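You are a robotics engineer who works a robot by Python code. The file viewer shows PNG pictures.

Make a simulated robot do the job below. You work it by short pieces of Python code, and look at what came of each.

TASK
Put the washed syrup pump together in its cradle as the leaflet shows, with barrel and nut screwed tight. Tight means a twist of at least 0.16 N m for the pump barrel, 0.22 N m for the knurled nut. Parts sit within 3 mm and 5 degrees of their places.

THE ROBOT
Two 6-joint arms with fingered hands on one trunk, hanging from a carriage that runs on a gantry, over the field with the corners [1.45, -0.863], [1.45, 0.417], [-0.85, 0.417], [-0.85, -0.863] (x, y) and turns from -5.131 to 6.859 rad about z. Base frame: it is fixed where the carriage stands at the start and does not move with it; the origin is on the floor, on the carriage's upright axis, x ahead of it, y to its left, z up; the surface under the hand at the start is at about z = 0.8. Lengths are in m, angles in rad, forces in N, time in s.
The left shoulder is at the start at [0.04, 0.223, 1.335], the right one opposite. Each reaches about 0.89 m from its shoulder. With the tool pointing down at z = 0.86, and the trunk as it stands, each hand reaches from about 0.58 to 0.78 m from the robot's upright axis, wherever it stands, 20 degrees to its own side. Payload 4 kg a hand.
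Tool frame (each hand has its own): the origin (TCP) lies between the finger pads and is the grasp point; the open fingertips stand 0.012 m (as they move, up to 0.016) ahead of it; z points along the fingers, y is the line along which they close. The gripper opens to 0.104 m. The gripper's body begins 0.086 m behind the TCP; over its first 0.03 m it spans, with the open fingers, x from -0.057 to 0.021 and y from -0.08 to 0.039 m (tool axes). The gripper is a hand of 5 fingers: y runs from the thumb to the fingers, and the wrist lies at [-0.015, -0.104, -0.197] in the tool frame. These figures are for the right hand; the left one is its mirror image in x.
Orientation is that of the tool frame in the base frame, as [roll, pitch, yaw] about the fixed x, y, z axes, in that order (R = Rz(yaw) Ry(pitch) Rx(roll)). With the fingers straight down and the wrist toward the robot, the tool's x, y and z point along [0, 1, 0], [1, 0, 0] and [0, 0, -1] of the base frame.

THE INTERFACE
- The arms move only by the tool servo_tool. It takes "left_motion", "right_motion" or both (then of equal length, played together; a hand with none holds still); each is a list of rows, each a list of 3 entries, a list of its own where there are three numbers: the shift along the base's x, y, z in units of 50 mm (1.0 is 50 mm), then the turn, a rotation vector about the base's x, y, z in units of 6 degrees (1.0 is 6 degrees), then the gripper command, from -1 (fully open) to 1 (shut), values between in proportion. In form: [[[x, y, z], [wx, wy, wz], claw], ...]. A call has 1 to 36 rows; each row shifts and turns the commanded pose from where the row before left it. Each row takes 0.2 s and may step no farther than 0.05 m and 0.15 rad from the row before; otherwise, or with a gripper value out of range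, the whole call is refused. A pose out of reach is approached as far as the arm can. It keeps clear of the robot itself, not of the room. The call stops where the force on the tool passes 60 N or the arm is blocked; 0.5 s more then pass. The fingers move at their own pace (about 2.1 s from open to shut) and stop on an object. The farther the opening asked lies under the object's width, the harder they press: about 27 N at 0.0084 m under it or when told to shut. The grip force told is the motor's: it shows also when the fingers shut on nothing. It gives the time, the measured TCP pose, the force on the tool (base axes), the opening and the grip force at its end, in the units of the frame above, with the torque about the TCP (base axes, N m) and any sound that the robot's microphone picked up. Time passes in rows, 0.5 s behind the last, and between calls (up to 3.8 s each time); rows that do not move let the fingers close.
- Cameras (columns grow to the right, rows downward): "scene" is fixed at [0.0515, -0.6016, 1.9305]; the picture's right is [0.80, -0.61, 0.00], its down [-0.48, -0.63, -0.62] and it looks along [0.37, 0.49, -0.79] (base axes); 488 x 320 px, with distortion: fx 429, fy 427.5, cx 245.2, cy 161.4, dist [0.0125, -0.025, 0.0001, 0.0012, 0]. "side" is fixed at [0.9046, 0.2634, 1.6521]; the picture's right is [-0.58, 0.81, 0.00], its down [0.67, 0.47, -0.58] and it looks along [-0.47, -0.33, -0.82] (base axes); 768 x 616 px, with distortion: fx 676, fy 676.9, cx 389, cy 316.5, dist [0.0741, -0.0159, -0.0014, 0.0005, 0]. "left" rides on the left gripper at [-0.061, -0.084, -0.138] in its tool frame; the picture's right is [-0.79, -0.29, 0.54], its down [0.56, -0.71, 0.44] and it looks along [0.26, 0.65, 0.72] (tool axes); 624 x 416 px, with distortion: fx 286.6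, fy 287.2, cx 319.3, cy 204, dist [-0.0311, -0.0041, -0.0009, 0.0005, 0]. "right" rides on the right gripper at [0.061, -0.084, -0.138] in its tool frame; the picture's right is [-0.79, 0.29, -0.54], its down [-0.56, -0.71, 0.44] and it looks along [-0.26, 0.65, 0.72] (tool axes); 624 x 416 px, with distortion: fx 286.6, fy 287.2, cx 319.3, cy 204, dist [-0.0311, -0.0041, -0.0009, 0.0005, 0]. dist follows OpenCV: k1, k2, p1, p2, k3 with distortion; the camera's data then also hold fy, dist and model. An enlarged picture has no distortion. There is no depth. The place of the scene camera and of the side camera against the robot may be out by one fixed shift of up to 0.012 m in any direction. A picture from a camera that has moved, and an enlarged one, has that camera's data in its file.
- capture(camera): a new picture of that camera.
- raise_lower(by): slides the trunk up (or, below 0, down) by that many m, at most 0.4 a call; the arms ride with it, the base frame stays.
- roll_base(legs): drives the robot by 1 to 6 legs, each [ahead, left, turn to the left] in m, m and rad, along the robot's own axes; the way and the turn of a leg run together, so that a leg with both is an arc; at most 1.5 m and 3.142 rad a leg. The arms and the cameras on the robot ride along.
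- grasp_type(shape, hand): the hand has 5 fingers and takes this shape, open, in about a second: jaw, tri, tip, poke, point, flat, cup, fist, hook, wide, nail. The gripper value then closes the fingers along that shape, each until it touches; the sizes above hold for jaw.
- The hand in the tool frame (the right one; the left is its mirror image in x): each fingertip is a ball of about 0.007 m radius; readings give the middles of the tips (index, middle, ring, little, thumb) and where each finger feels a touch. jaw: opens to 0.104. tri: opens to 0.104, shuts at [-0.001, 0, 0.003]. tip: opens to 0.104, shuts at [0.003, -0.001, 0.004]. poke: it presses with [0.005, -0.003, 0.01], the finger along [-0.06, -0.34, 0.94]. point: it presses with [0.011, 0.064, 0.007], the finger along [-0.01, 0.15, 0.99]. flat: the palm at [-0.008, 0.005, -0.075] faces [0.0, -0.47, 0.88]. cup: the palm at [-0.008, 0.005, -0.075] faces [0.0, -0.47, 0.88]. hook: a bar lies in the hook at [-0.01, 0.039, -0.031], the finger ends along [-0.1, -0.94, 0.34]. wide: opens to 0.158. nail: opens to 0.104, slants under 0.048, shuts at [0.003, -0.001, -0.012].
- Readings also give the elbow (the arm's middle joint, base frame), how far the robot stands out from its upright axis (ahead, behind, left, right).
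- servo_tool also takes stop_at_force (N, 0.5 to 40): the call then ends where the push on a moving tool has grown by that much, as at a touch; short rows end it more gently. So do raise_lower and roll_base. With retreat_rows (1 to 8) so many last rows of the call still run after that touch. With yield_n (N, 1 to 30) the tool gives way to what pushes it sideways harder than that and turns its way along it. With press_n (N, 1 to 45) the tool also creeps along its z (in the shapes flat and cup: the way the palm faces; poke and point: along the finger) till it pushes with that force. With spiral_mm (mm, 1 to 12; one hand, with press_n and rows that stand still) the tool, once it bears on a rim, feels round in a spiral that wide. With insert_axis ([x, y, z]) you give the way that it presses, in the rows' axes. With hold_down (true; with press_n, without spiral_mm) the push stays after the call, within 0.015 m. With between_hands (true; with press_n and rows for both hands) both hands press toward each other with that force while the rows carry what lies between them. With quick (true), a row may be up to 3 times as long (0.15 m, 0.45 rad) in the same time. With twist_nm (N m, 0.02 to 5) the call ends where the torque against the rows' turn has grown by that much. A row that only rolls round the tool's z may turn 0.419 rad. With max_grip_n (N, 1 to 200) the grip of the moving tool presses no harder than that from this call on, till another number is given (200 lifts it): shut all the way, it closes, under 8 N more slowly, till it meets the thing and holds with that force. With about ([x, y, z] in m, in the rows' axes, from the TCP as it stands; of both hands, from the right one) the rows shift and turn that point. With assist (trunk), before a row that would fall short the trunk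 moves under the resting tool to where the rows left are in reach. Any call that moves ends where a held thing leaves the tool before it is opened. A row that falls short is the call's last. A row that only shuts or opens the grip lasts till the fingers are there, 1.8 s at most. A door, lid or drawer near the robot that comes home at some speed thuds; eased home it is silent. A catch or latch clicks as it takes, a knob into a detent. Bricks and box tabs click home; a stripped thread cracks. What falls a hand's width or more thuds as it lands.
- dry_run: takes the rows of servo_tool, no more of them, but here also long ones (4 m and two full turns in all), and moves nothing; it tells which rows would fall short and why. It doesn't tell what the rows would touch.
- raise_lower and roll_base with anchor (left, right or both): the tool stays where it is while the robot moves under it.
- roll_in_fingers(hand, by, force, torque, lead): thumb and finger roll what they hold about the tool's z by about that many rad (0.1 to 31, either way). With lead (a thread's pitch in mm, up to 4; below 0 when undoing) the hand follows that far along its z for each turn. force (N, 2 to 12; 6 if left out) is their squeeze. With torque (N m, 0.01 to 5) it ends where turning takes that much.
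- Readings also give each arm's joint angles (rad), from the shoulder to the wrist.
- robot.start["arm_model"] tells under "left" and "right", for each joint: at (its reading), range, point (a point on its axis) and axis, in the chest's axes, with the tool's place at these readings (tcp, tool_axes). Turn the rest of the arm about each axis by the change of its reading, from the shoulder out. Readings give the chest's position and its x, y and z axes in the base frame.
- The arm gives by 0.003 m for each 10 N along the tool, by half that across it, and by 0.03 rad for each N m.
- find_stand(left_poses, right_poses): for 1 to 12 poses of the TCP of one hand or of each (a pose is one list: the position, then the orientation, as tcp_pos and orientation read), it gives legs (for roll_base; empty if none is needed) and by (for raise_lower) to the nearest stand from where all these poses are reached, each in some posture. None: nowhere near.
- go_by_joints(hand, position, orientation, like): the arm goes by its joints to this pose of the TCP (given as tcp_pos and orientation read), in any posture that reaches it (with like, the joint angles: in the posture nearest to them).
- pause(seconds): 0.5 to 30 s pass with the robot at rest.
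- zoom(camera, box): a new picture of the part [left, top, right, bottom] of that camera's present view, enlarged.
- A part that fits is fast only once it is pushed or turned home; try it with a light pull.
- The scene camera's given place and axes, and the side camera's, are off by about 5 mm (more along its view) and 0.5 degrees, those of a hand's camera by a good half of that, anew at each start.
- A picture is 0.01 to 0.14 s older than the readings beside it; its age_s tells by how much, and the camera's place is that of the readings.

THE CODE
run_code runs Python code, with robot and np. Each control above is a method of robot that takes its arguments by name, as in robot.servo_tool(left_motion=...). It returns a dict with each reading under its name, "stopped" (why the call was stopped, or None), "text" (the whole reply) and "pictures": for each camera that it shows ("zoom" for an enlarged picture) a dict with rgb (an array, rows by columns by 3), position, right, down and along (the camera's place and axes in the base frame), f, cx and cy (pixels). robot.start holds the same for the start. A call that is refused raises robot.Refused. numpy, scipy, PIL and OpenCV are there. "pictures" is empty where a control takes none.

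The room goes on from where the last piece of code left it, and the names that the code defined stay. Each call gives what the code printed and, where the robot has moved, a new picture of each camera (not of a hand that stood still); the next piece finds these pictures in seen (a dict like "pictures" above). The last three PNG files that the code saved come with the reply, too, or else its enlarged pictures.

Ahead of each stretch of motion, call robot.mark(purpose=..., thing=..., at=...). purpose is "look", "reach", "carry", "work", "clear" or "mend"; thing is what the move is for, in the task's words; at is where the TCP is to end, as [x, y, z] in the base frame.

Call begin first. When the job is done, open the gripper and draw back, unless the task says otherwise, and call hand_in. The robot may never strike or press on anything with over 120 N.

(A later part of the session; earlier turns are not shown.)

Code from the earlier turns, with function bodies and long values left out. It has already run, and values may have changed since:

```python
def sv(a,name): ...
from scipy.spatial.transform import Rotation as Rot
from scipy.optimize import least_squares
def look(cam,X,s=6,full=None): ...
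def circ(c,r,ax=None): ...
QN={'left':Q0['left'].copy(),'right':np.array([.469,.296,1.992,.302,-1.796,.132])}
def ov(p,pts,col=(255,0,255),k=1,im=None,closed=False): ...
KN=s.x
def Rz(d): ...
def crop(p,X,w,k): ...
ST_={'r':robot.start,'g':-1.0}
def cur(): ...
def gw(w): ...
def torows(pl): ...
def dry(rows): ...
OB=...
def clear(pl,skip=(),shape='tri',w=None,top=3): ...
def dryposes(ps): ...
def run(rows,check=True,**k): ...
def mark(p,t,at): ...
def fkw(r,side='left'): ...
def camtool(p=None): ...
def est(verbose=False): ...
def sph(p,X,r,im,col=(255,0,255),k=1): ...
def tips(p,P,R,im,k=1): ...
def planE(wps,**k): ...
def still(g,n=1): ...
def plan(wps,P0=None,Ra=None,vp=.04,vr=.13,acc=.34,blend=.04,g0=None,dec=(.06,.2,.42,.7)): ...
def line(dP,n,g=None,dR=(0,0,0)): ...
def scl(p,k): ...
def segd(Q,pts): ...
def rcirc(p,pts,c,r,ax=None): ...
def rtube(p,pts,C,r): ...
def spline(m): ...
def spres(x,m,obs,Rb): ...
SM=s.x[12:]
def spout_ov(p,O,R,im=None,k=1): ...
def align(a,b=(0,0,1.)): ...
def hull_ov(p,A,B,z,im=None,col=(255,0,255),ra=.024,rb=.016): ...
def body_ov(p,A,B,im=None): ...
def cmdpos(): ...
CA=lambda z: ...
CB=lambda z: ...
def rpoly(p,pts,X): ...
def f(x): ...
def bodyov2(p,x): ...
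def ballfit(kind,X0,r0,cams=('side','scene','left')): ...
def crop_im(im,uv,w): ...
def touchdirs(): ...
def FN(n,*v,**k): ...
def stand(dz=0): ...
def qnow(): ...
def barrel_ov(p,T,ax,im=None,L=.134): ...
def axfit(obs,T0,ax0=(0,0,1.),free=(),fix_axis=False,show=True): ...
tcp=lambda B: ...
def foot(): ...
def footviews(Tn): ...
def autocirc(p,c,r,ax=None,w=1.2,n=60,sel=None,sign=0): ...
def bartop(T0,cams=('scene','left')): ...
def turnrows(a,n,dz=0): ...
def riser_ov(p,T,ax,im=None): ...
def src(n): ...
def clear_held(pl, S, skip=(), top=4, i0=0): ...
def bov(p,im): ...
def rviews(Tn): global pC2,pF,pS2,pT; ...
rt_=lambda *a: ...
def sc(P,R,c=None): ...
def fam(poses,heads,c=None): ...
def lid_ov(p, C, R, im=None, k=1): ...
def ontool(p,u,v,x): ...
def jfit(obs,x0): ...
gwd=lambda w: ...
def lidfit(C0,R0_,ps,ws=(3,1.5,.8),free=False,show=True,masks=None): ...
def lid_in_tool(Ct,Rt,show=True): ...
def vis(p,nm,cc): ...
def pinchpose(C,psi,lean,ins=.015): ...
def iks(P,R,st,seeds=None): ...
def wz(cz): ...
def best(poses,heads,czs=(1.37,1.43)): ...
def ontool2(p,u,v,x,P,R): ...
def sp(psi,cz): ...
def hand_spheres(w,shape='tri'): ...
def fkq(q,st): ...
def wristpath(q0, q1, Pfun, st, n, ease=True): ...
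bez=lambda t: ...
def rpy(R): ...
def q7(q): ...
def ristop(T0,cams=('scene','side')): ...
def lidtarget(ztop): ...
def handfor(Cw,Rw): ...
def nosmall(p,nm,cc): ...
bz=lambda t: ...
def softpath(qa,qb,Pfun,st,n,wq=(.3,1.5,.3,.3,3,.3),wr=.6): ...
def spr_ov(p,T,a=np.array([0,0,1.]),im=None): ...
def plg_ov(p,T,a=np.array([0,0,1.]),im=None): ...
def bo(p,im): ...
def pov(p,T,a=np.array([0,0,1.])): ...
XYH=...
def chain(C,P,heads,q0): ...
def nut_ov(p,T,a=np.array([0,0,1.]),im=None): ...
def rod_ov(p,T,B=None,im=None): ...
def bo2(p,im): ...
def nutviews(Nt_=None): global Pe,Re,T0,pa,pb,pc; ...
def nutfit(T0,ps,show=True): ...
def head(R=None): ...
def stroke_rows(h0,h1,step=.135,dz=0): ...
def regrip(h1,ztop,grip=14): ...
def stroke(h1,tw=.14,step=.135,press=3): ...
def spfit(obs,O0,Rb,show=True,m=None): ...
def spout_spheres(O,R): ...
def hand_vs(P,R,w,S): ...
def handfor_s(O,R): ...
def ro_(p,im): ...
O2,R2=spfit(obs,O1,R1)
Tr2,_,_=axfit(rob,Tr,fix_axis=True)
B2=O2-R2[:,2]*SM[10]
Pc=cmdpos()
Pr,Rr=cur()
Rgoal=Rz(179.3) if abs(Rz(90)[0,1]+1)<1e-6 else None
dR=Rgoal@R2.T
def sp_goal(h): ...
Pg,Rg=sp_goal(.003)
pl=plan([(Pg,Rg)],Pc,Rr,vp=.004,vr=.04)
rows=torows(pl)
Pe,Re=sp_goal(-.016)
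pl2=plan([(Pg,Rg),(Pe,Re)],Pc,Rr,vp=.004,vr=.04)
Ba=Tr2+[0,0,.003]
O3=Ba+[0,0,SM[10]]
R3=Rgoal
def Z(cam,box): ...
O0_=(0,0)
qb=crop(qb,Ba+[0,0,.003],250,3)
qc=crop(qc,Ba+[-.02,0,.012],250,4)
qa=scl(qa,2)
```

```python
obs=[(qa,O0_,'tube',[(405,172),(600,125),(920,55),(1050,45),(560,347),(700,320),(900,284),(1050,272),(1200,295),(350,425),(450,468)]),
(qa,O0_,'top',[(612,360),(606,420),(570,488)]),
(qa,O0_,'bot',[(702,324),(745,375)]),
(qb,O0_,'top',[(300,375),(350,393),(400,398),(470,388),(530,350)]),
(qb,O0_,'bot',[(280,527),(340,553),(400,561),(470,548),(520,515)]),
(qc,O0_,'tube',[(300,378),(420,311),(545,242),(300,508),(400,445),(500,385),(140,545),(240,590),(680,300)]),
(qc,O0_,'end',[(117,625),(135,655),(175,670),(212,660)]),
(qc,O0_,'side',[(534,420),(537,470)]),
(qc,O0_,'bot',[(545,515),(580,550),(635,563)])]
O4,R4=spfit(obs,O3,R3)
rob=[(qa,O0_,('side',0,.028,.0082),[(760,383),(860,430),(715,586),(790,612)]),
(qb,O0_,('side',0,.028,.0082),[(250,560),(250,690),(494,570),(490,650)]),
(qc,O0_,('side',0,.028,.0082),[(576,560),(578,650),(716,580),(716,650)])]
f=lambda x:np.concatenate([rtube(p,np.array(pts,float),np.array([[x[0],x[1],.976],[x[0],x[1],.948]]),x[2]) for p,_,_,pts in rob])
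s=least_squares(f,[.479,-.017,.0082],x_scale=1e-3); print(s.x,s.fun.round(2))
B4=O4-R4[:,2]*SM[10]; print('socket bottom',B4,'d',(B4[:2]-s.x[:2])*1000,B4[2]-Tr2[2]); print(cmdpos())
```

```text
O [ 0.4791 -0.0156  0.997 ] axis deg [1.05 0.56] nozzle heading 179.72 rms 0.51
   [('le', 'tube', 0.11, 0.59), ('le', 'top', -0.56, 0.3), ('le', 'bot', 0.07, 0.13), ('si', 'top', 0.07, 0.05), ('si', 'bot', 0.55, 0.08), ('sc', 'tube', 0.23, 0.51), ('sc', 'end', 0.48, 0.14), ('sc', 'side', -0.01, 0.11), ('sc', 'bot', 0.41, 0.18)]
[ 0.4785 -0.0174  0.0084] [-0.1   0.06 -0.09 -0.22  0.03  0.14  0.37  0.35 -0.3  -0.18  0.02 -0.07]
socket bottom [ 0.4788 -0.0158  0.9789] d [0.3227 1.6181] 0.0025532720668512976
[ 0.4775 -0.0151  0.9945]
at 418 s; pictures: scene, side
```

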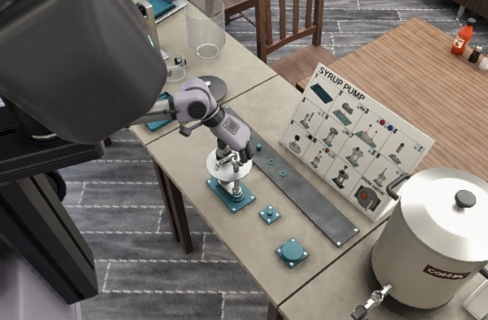

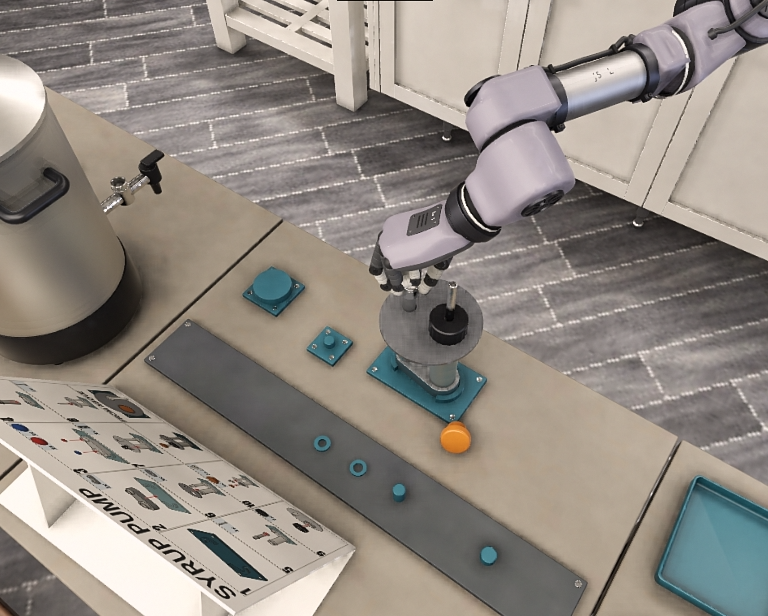

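```python
Pc=cmdpos(); print(Pc)
mark('work','spout',Pc+[0,-.0013,-.018])
rows=line([-.0001,-.0013,-.001],2,dR=np.radians([.3,-.6,0]))+line([0,0,-.018],12)
r=run(rows,stop_at_force=6)
Ba=Tr2+[0,0,-.01]
qa=look('left',Ba+[-.005,0,.008],4); qb=look('side',Ba+[0,0,.003],6); qc=look('scene',Ba+[-.015,0,.008],6)
qb=crop(qb,Ba+[0,0,.003],250,3); qc=crop(qc,Ba+[-.02,0,.012],250,4); qa=scl(qa,2)
Pn=cur()[0]; O5=O4+[0,-.0013,Pn[2]-.9945]
for i,p in enumerate((qa,qb,qc)):
    im=spout_ov(p,O5,R3); sv(im,'f%d.png'%i)
```

```text
[ 0.4775 -0.0151  0.9945]
t 421.1 stopped None | P [ 0.4787 -0.0166  0.9757] head -65.6 z [ 0.1    0.014 -0.995] F [1.1, -1.8, 3.8] T [0.01, -0.03, 0.01] w 0.0143 gf 12.0
    left_touch: [[-0.0048, 0.0115, 0.0032], [0.0078, 0.0096, 0.0036], -, -, [0.0004, -0.0105, 0.003]]
    left joints allow a turn about the tool's z of: [1.222, -3.142]
    heard: snap
at 421 s; pictures: scene, left, side, f0.png, f1.png, f2.png
```

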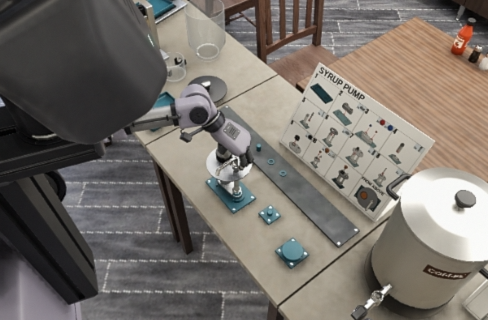

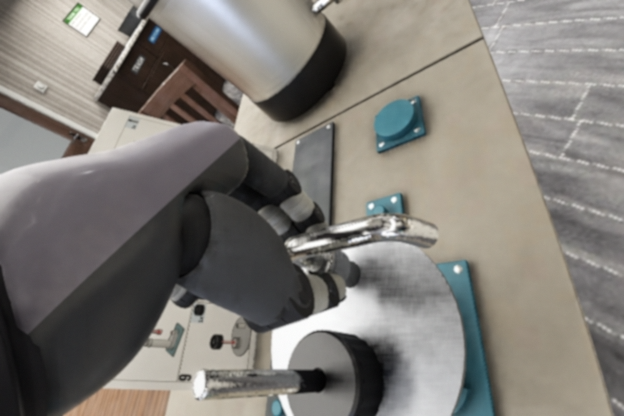

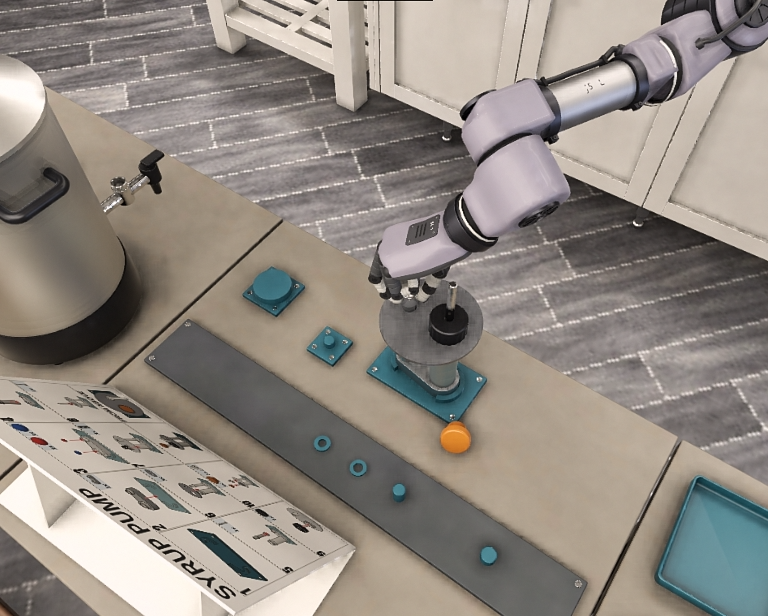

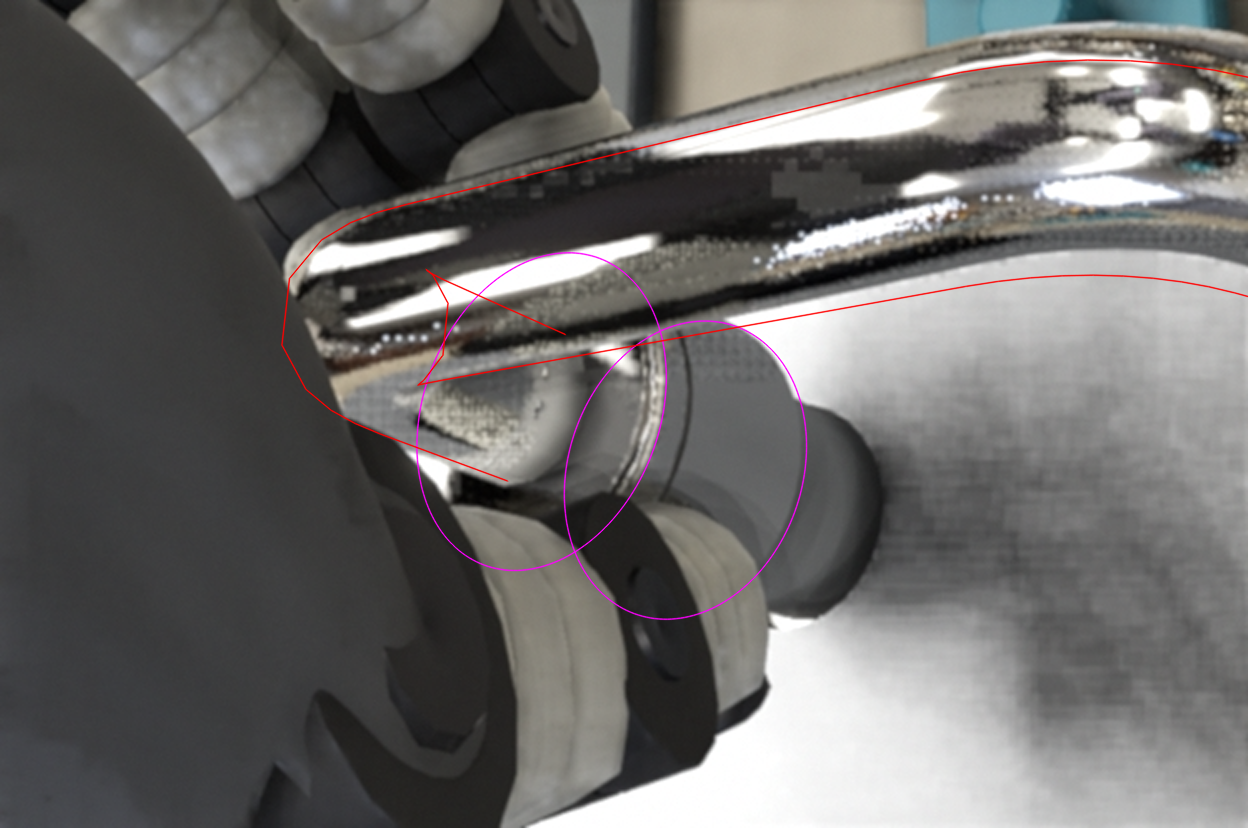

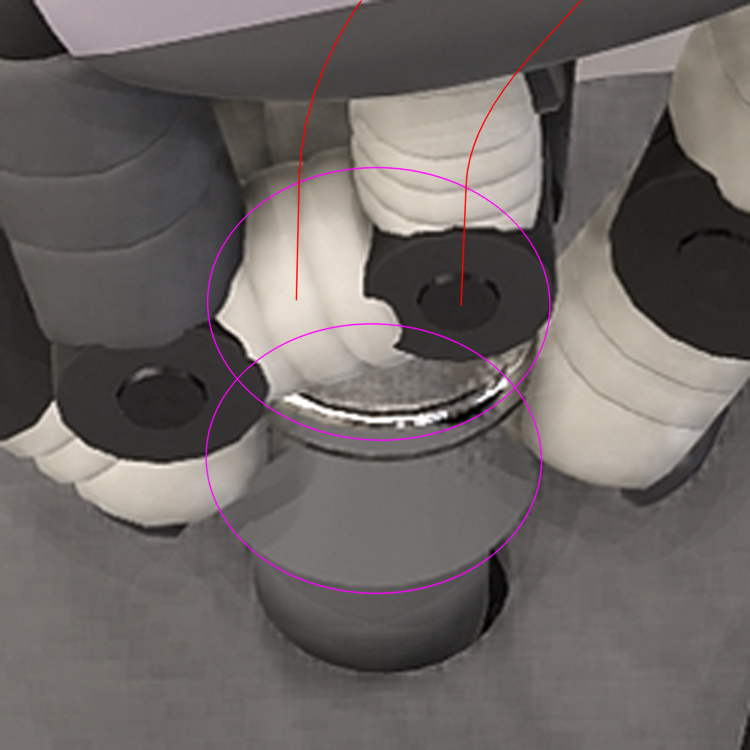

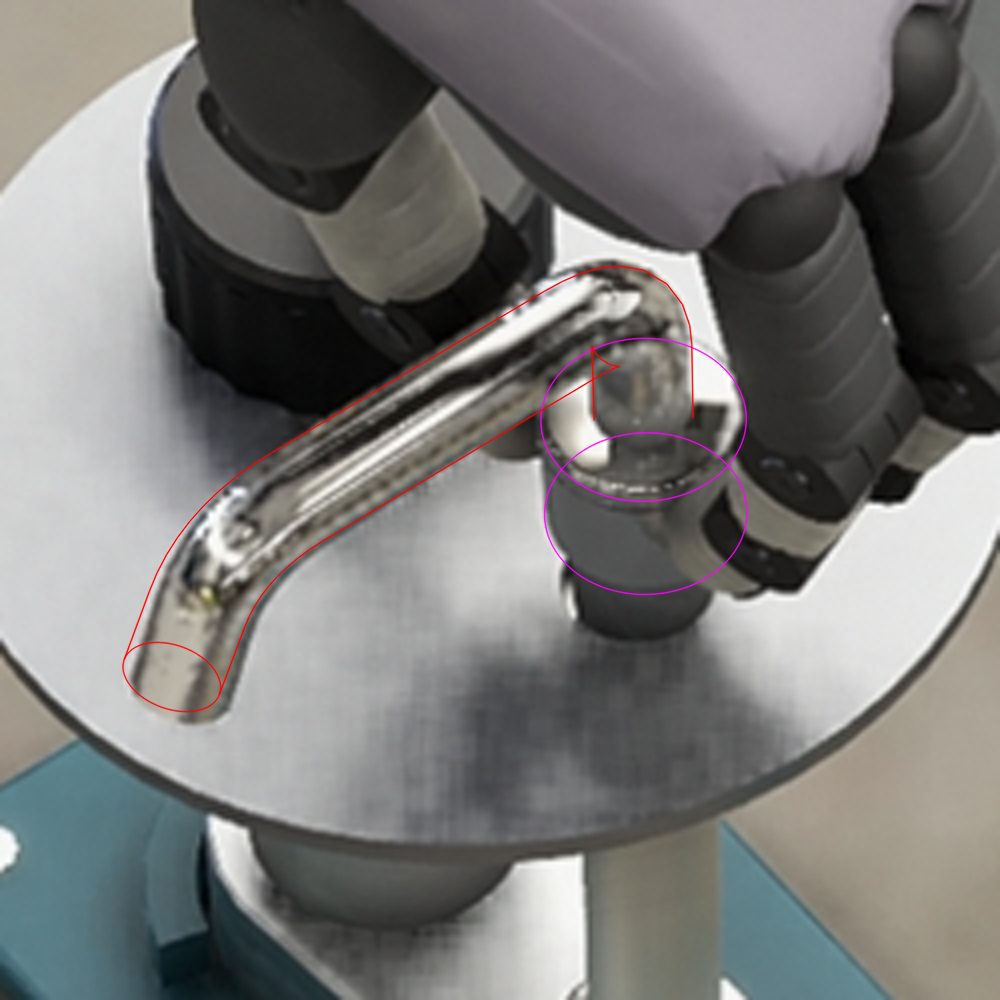

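```python
obs=[(qa,O0_,'tube',[(445,181),(635,128),(940,45),(1100,21),(620,337),(750,312),(950,268),(1100,249),(1230,262),(400,440),(490,477)]),
(qa,O0_,'top',[(665,360),(660,420),(625,488)]),
(qa,O0_,'bot',[(745,332),(778,362),(797,400)]),
(qb,O0_,'top',[(290,410),(340,424),(400,428),(470,413),(525,370)]),
(qb,O0_,'bot',[(260,562),(320,583),(380,588),(440,581),(490,556)]),
(qc,O0_,'tube',[(300,435),(420,360),(540,285),(300,562),(400,492),(500,420),(160,580),(255,630),(685,320)]),
(qc,O0_,'end',[(131,685),(150,712),(195,722),(228,705)]),
(qc,O0_,'side',[(542,460),(545,510)]),
(qc,O0_,'bot',[(550,545),(580,578),(635,593)])]
O6,R6=spfit(obs,O5,R3)
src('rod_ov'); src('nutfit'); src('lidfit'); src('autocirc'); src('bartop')
print(cmdpos())
```

```text
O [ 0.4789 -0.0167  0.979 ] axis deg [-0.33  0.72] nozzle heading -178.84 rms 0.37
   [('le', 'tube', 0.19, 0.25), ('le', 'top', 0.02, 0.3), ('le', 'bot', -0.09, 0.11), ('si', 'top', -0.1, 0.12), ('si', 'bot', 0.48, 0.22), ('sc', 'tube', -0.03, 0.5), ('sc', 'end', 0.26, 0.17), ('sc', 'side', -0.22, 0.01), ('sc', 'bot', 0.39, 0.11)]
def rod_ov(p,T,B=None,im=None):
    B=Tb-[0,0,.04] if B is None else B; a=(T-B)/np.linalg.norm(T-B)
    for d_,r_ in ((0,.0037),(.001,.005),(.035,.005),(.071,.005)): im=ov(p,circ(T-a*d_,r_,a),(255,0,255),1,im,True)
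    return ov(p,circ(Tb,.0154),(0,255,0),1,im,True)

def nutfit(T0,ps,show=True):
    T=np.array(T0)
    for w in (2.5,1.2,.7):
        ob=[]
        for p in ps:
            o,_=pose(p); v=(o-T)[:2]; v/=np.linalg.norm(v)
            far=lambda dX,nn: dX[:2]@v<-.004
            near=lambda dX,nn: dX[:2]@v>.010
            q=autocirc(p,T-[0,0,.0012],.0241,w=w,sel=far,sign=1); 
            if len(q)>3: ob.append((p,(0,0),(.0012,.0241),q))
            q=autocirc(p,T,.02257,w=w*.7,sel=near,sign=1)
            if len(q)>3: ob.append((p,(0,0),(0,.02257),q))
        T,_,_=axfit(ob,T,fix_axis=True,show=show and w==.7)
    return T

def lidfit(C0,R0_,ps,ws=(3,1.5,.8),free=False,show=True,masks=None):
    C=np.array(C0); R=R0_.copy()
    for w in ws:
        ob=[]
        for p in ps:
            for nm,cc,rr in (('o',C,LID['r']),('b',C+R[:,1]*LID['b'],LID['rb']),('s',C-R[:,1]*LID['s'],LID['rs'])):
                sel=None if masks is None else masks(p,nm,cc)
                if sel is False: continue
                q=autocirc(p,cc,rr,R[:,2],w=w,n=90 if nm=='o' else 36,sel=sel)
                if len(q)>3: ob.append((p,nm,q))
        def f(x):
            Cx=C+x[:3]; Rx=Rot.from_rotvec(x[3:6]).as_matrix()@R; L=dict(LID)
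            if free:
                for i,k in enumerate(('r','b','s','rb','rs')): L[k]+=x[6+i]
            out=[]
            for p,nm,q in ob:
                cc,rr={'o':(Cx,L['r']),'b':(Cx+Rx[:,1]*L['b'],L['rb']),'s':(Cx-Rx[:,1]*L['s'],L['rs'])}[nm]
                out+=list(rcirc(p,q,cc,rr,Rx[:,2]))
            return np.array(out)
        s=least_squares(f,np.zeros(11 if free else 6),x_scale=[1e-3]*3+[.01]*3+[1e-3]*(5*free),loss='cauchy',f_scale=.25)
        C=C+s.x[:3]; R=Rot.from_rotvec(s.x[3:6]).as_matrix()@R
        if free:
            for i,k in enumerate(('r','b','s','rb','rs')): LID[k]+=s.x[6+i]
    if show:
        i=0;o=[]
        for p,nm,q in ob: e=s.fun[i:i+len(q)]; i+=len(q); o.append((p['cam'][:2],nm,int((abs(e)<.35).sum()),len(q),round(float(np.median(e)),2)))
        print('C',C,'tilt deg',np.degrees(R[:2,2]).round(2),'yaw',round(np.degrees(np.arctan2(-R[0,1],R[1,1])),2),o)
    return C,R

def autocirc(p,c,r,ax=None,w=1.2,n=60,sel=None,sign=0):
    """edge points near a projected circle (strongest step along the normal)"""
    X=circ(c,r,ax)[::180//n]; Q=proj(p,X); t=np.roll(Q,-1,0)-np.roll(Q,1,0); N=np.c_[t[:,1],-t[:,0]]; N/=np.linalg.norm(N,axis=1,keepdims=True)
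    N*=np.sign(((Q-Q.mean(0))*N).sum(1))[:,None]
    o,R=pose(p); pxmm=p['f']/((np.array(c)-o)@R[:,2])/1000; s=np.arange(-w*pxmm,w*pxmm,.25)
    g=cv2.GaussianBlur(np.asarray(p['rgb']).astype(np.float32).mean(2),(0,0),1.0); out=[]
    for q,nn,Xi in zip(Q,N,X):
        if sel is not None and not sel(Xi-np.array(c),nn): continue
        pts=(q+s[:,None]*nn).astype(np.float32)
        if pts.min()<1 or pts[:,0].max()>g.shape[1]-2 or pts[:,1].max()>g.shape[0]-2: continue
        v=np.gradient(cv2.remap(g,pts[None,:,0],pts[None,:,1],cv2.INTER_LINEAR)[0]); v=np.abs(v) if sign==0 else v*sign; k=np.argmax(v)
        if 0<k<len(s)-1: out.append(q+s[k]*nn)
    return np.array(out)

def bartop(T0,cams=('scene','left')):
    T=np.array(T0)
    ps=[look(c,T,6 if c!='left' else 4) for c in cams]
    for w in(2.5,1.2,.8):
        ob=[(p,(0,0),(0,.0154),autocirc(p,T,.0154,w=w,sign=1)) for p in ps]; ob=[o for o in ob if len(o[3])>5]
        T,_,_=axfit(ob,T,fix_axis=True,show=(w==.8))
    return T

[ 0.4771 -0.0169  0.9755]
at 421 s; pictures: scene, side
```

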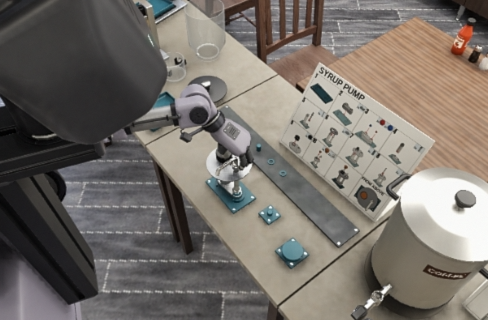

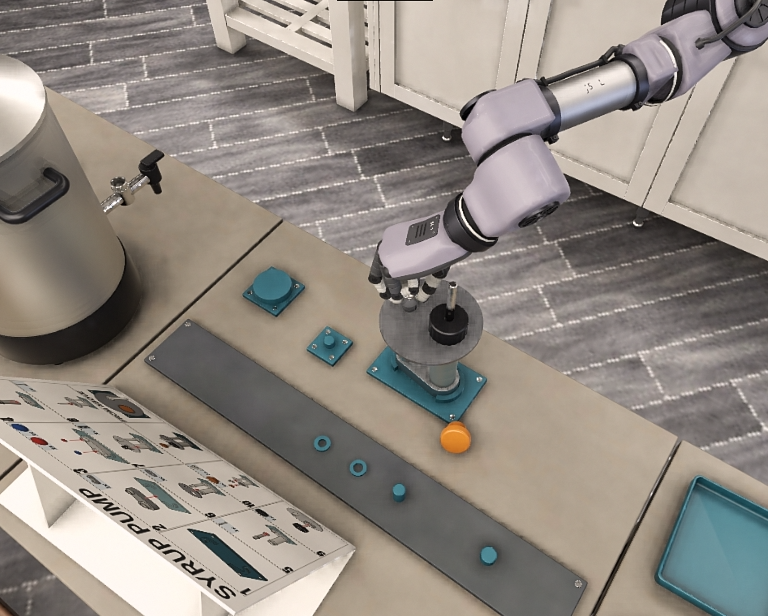

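```python
Tn=np.array([.4808,.043,.9723])
ps=[look('scene',Tn,6),look('side',Tn,6),look('left',Tn,3)]
Tn=nutfit(Tn,ps[:2]); Tn3=nutfit(Tn,ps)
for T in (Tn,Tn3): print('yaw',np.degrees(np.arctan2(-(T[0]-O6[0]),T[1]-O6[1])),np.hypot(*(T-O6)[:2]))
ims=[ov(p,circ(Tn3,.02257),(255,0,255),1,None,True) for p in ps]
for i,im in enumerate(ims): sv(im,'f%d.png'%i)
```

```text
top [0.4815 0.0436 0.9732] axis deg [-0. -0.] {} rms 0.3
   [('sc', 0.0, 0.37), ('sc', 0.07, 0.17), ('si', -0.3, 0.2), ('si', -0.22, 0.04)]
top [0.4813 0.0437 0.9729] axis deg [-0. -0.] {} rms 0.31
   [('sc', 0.04, 0.38), ('sc', -0.04, 0.16), ('si', -0.3, 0.21), ('si', -0.23, 0.07), ('le', 0.01, 0.36), ('le', 0.17, 0.19)]
yaw -2.4401640374581346 0.060400754282123804
yaw -2.2880058599829787 0.060422321662766225
at 421 s; pictures: f0.png, f1.png, f2.png
```

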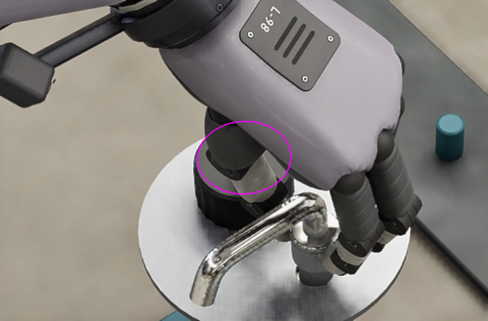

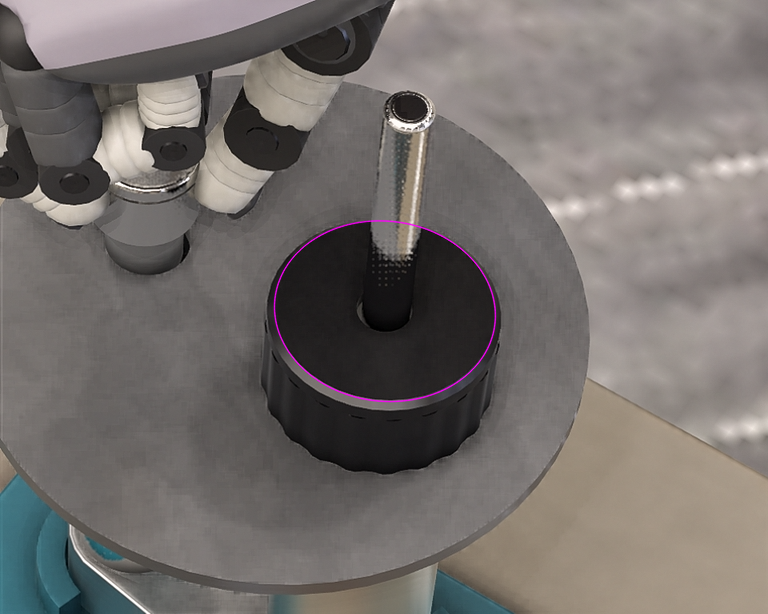

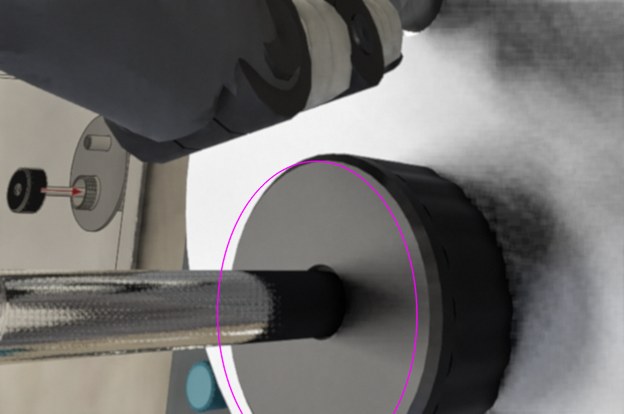

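```python
Pc=cmdpos(); dRz=Rz(-2.7); Pn=O6+dRz@(Pc-O6)+[0.0002,-.0002,0]
mark('work','spout',Pn)
r=run(line(Pn-Pc,3,dR=np.radians([0,0,-2.7])),twist_nm=.08)
qa=look('left',Ba+[-.02,0,.008],3); qc=look('scene',Ba+[-.015,0,.008],6)
qc=crop(qc,Ba+[-.02,0,.012],250,4); qa=scl(qa,2)
for i,p in enumerate((qa,qc)):
    im=spout_ov(p,O6,R6); sv(im,'f%d.png'%i)
```

```text
t 422.0 stopped None | P [ 0.4785 -0.0167  0.9761] head -68.1 z [ 0.102  0.013 -0.995] F [-0.2, -0.2, 2.0] T [0.0, 0.03, 0.06] w 0.0138 gf 15.8
    left_touch: [[-0.0052, 0.0105, 0.0041], [0.0068, 0.0092, 0.0027], -, -, [0.0005, -0.0117, 0.0026]]
    left joints allow a turn about the tool's z of: [1.222, -3.142]
at 422 s; pictures: scene, side, f0.png, f1.png
```

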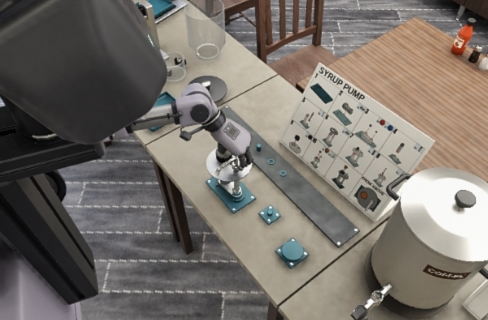

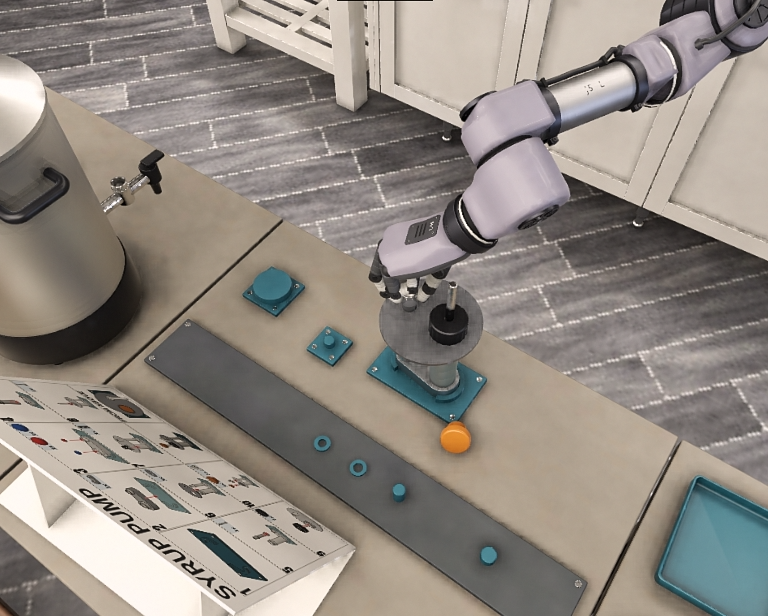

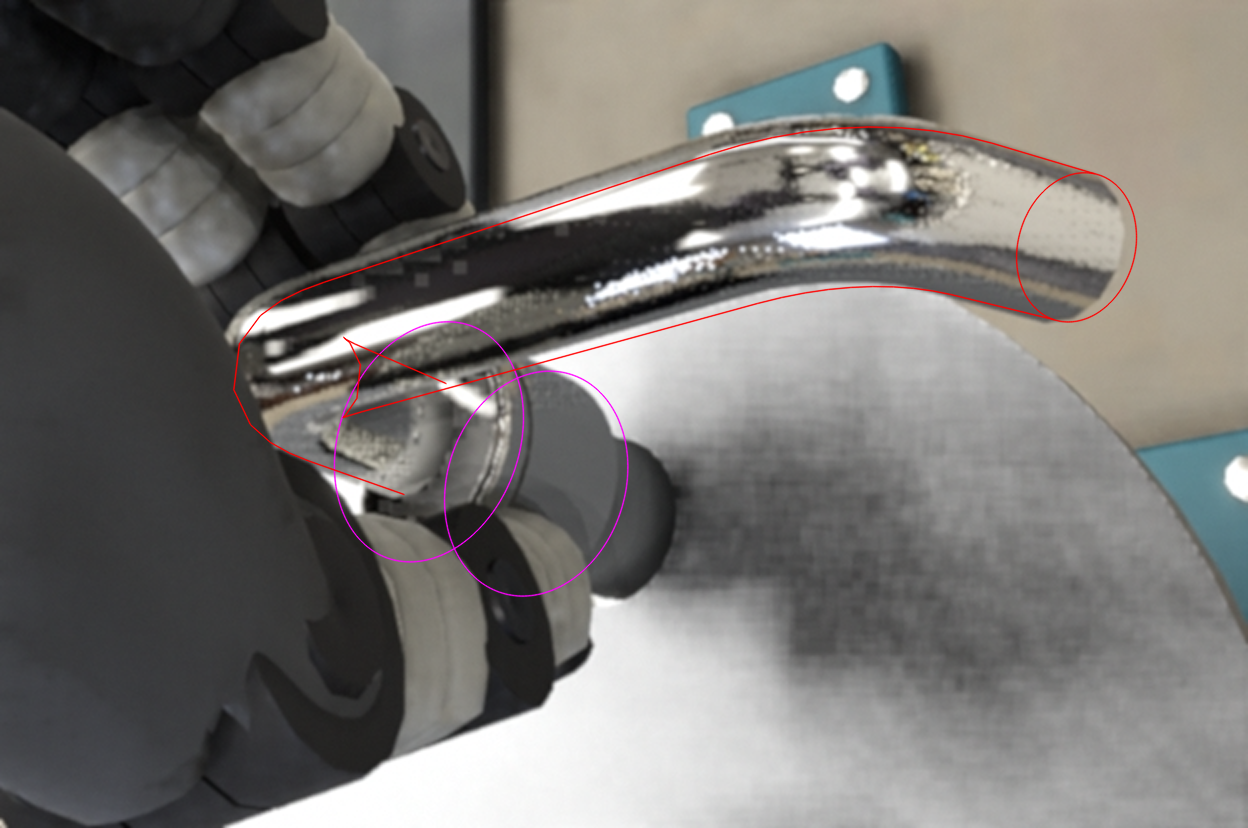

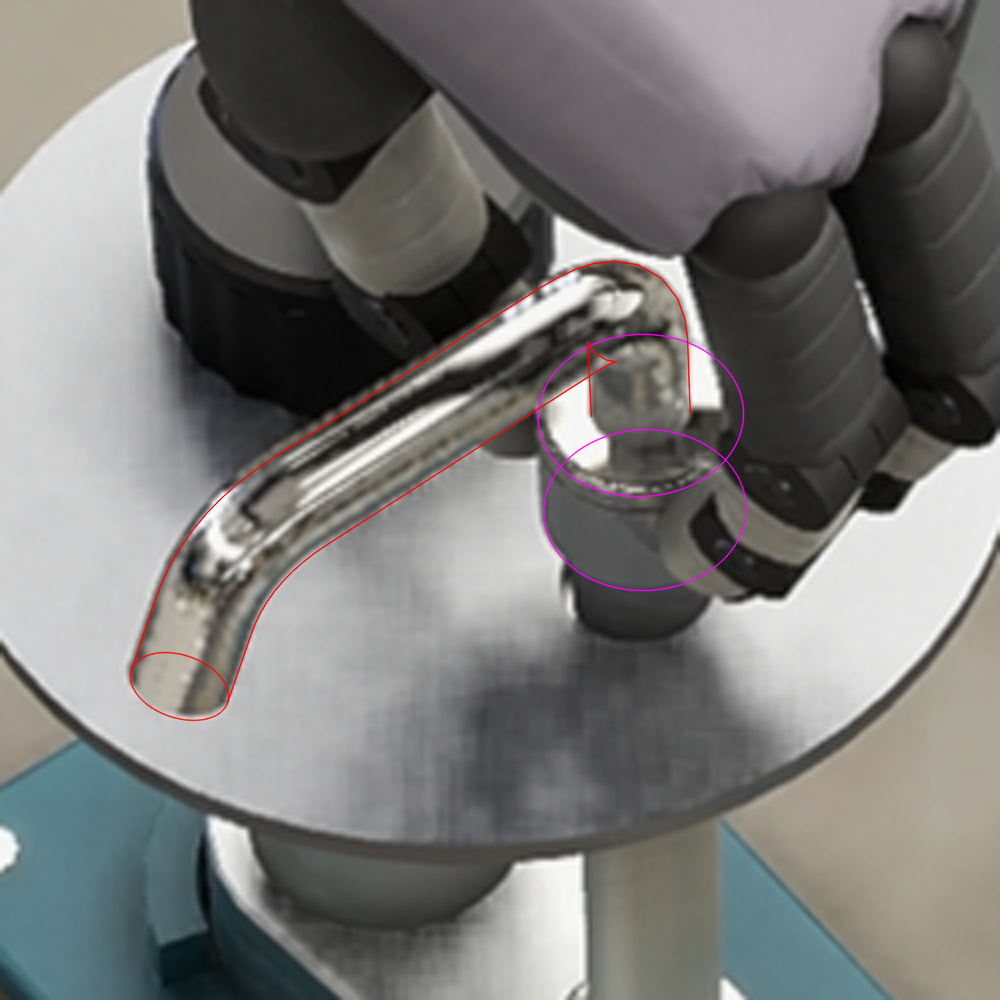

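```python
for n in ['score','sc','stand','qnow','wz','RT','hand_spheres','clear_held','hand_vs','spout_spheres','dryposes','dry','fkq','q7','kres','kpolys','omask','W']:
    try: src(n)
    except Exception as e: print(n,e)
print(KN, XYH if 'XYH' in globals() else None, QN)
print(ST_['r']['text'])
```

```text
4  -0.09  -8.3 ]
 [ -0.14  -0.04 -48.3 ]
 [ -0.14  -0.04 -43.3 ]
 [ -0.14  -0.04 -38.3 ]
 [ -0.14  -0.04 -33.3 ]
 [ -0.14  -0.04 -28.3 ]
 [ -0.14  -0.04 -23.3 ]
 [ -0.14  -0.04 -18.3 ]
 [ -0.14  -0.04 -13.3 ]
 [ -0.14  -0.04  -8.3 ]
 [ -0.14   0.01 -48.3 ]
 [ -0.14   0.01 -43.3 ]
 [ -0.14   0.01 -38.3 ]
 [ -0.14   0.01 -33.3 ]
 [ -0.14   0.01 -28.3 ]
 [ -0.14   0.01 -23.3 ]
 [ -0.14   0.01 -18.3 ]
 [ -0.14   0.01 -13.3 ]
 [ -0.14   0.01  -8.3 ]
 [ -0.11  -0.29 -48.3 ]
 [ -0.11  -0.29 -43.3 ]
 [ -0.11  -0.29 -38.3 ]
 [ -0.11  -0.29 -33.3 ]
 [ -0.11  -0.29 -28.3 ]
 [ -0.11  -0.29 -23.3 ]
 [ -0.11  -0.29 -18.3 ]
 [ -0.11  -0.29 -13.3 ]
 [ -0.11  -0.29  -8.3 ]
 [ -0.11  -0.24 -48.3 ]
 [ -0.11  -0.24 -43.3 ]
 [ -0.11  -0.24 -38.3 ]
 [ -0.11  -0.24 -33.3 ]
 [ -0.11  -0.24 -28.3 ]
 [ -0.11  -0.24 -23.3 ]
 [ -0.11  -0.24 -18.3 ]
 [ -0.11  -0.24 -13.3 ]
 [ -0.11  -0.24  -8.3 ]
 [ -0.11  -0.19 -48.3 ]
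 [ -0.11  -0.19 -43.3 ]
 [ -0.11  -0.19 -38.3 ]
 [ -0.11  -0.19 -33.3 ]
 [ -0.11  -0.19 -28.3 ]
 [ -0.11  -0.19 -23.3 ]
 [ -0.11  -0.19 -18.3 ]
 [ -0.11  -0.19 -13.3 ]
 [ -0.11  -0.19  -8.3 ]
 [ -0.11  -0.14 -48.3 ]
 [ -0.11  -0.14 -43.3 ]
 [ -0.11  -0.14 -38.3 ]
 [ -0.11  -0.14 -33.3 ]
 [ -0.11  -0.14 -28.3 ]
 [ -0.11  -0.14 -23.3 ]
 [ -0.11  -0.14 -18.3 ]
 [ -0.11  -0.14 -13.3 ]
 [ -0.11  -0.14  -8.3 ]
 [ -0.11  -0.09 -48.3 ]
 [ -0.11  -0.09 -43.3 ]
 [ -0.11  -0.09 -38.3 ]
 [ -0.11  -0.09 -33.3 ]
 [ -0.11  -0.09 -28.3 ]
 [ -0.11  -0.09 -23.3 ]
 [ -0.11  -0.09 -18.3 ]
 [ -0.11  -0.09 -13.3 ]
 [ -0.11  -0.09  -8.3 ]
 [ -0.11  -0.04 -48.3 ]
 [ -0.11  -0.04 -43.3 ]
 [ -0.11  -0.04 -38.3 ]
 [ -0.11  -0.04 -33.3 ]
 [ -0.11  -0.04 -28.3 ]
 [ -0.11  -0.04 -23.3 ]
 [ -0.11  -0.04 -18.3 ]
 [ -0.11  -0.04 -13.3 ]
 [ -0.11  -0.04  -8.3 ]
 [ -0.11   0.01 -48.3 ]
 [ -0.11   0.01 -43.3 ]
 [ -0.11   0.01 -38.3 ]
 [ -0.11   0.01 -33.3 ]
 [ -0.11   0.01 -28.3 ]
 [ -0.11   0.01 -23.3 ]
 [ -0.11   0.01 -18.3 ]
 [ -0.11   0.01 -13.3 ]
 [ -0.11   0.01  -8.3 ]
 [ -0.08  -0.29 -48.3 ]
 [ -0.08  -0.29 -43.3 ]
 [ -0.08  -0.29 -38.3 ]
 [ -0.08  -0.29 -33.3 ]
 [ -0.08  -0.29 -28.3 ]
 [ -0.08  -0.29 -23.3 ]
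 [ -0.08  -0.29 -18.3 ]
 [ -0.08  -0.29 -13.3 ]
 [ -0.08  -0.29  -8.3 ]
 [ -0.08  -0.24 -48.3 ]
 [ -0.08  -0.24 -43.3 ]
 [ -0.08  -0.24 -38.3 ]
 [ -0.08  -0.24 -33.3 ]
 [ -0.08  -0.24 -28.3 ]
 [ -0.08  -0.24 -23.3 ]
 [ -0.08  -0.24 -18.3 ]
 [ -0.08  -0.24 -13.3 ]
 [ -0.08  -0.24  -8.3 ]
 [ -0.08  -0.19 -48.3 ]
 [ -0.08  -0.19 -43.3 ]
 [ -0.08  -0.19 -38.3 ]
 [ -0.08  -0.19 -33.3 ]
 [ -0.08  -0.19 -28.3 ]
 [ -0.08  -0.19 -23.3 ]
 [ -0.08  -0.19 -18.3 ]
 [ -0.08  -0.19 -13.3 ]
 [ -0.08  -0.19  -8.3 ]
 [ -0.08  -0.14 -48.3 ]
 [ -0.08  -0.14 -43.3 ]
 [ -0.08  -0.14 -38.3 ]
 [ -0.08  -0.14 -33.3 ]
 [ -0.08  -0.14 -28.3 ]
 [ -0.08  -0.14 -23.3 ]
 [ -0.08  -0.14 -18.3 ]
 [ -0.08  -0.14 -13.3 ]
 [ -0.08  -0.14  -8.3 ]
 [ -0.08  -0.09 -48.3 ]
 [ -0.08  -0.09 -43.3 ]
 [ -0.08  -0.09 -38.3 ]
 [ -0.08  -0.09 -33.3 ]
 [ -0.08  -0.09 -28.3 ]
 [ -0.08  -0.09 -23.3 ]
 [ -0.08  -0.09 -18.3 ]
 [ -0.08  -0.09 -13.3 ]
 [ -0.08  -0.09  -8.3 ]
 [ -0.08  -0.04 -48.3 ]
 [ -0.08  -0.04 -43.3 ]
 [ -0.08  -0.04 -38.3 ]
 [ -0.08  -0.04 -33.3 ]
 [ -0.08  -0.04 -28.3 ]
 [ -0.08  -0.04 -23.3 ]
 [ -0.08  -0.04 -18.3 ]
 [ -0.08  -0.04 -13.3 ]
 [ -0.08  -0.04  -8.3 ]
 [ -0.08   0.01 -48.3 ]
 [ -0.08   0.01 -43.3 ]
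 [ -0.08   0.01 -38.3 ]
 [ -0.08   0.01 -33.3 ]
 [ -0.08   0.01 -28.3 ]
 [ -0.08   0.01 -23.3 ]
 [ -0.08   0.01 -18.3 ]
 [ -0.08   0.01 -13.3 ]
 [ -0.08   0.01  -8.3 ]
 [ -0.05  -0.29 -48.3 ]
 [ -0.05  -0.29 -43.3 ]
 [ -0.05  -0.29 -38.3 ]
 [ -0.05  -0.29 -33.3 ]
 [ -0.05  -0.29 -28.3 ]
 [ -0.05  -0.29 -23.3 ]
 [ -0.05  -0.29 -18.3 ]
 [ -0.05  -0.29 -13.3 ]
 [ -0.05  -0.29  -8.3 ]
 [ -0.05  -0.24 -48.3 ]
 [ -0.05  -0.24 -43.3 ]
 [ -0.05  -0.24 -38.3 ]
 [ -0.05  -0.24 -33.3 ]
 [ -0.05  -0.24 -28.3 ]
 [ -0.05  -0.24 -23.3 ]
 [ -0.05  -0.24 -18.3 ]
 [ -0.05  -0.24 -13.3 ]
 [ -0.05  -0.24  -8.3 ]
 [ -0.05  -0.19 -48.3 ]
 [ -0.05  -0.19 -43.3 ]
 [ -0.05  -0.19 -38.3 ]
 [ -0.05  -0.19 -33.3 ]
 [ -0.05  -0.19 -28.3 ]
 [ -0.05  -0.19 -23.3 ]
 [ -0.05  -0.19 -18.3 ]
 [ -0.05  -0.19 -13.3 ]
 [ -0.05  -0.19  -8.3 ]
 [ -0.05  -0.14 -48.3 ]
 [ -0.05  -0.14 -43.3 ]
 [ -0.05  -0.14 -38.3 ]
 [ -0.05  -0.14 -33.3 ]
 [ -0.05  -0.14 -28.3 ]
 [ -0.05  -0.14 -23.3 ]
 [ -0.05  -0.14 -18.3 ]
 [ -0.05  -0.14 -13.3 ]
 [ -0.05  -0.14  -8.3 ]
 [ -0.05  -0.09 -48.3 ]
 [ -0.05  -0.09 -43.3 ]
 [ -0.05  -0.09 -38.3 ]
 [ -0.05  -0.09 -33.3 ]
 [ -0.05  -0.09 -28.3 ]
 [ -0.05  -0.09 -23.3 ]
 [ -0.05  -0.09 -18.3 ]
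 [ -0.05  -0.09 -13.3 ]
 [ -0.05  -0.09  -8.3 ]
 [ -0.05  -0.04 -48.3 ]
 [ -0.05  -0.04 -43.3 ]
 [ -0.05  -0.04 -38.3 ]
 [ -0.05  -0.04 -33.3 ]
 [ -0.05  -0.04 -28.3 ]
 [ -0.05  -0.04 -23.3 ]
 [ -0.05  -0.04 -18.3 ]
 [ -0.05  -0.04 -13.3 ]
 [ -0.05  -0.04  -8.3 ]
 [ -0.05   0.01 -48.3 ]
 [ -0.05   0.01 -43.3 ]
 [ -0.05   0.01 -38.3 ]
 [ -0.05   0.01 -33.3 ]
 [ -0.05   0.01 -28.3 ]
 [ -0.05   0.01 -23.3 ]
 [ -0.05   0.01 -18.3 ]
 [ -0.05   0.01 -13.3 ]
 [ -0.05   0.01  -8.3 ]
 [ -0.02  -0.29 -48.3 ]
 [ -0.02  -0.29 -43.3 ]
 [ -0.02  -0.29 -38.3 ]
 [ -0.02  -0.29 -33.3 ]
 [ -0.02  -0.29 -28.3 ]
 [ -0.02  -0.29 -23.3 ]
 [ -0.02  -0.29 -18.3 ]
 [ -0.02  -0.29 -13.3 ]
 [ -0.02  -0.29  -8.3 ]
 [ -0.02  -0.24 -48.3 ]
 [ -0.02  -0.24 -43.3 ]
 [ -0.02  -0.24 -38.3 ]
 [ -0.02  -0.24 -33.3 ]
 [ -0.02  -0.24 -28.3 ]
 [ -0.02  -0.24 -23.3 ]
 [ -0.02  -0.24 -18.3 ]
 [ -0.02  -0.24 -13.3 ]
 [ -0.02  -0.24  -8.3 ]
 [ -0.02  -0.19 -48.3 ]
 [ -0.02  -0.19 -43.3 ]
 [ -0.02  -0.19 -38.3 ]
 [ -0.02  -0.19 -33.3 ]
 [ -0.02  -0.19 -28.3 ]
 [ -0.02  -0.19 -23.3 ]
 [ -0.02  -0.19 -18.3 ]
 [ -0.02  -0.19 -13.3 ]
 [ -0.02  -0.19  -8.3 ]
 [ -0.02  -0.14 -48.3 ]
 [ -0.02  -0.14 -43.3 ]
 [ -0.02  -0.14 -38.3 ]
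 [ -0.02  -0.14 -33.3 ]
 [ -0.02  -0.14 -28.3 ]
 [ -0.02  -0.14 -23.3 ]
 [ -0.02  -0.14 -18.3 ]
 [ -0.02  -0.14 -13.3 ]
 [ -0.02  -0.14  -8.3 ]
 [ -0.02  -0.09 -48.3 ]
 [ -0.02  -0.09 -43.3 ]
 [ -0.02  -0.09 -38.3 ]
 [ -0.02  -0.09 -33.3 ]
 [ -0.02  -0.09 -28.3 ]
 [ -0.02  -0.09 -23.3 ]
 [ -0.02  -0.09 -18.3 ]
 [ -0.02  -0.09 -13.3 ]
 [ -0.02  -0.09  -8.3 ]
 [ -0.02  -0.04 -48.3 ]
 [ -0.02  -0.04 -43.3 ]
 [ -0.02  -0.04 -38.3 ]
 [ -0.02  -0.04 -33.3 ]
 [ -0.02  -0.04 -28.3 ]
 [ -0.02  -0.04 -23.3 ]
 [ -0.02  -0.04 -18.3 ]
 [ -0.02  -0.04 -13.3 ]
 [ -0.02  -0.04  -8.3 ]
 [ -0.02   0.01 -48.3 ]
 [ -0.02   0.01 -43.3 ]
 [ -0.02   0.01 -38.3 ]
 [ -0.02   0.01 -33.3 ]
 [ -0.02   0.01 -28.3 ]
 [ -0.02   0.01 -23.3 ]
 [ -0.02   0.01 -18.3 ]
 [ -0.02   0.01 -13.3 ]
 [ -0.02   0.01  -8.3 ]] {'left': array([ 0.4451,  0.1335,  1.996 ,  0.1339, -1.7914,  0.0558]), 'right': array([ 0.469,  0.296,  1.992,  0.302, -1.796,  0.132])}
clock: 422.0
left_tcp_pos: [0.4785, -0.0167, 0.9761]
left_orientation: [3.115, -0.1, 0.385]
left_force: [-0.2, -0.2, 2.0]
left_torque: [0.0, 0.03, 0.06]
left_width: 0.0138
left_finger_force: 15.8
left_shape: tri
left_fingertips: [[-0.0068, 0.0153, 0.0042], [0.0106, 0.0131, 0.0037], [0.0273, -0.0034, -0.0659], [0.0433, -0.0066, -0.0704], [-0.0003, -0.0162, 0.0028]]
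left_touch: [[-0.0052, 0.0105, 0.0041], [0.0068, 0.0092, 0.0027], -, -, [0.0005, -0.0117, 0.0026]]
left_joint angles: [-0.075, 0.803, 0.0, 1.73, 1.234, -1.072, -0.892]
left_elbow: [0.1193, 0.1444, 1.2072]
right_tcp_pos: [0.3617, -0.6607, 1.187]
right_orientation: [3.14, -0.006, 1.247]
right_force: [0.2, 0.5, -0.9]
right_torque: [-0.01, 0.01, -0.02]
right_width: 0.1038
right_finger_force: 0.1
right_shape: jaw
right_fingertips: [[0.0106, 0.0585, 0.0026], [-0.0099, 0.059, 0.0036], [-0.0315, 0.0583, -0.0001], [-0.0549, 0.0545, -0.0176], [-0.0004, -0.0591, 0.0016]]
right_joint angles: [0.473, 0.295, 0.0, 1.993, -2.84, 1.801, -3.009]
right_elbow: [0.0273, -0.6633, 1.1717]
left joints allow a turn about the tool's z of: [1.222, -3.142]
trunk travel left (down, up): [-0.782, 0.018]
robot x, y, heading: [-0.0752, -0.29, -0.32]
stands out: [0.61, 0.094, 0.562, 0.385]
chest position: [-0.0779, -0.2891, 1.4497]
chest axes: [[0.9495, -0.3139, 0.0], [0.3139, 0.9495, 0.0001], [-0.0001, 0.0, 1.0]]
at 422 s; pictures: none, as the robot has not moved
```

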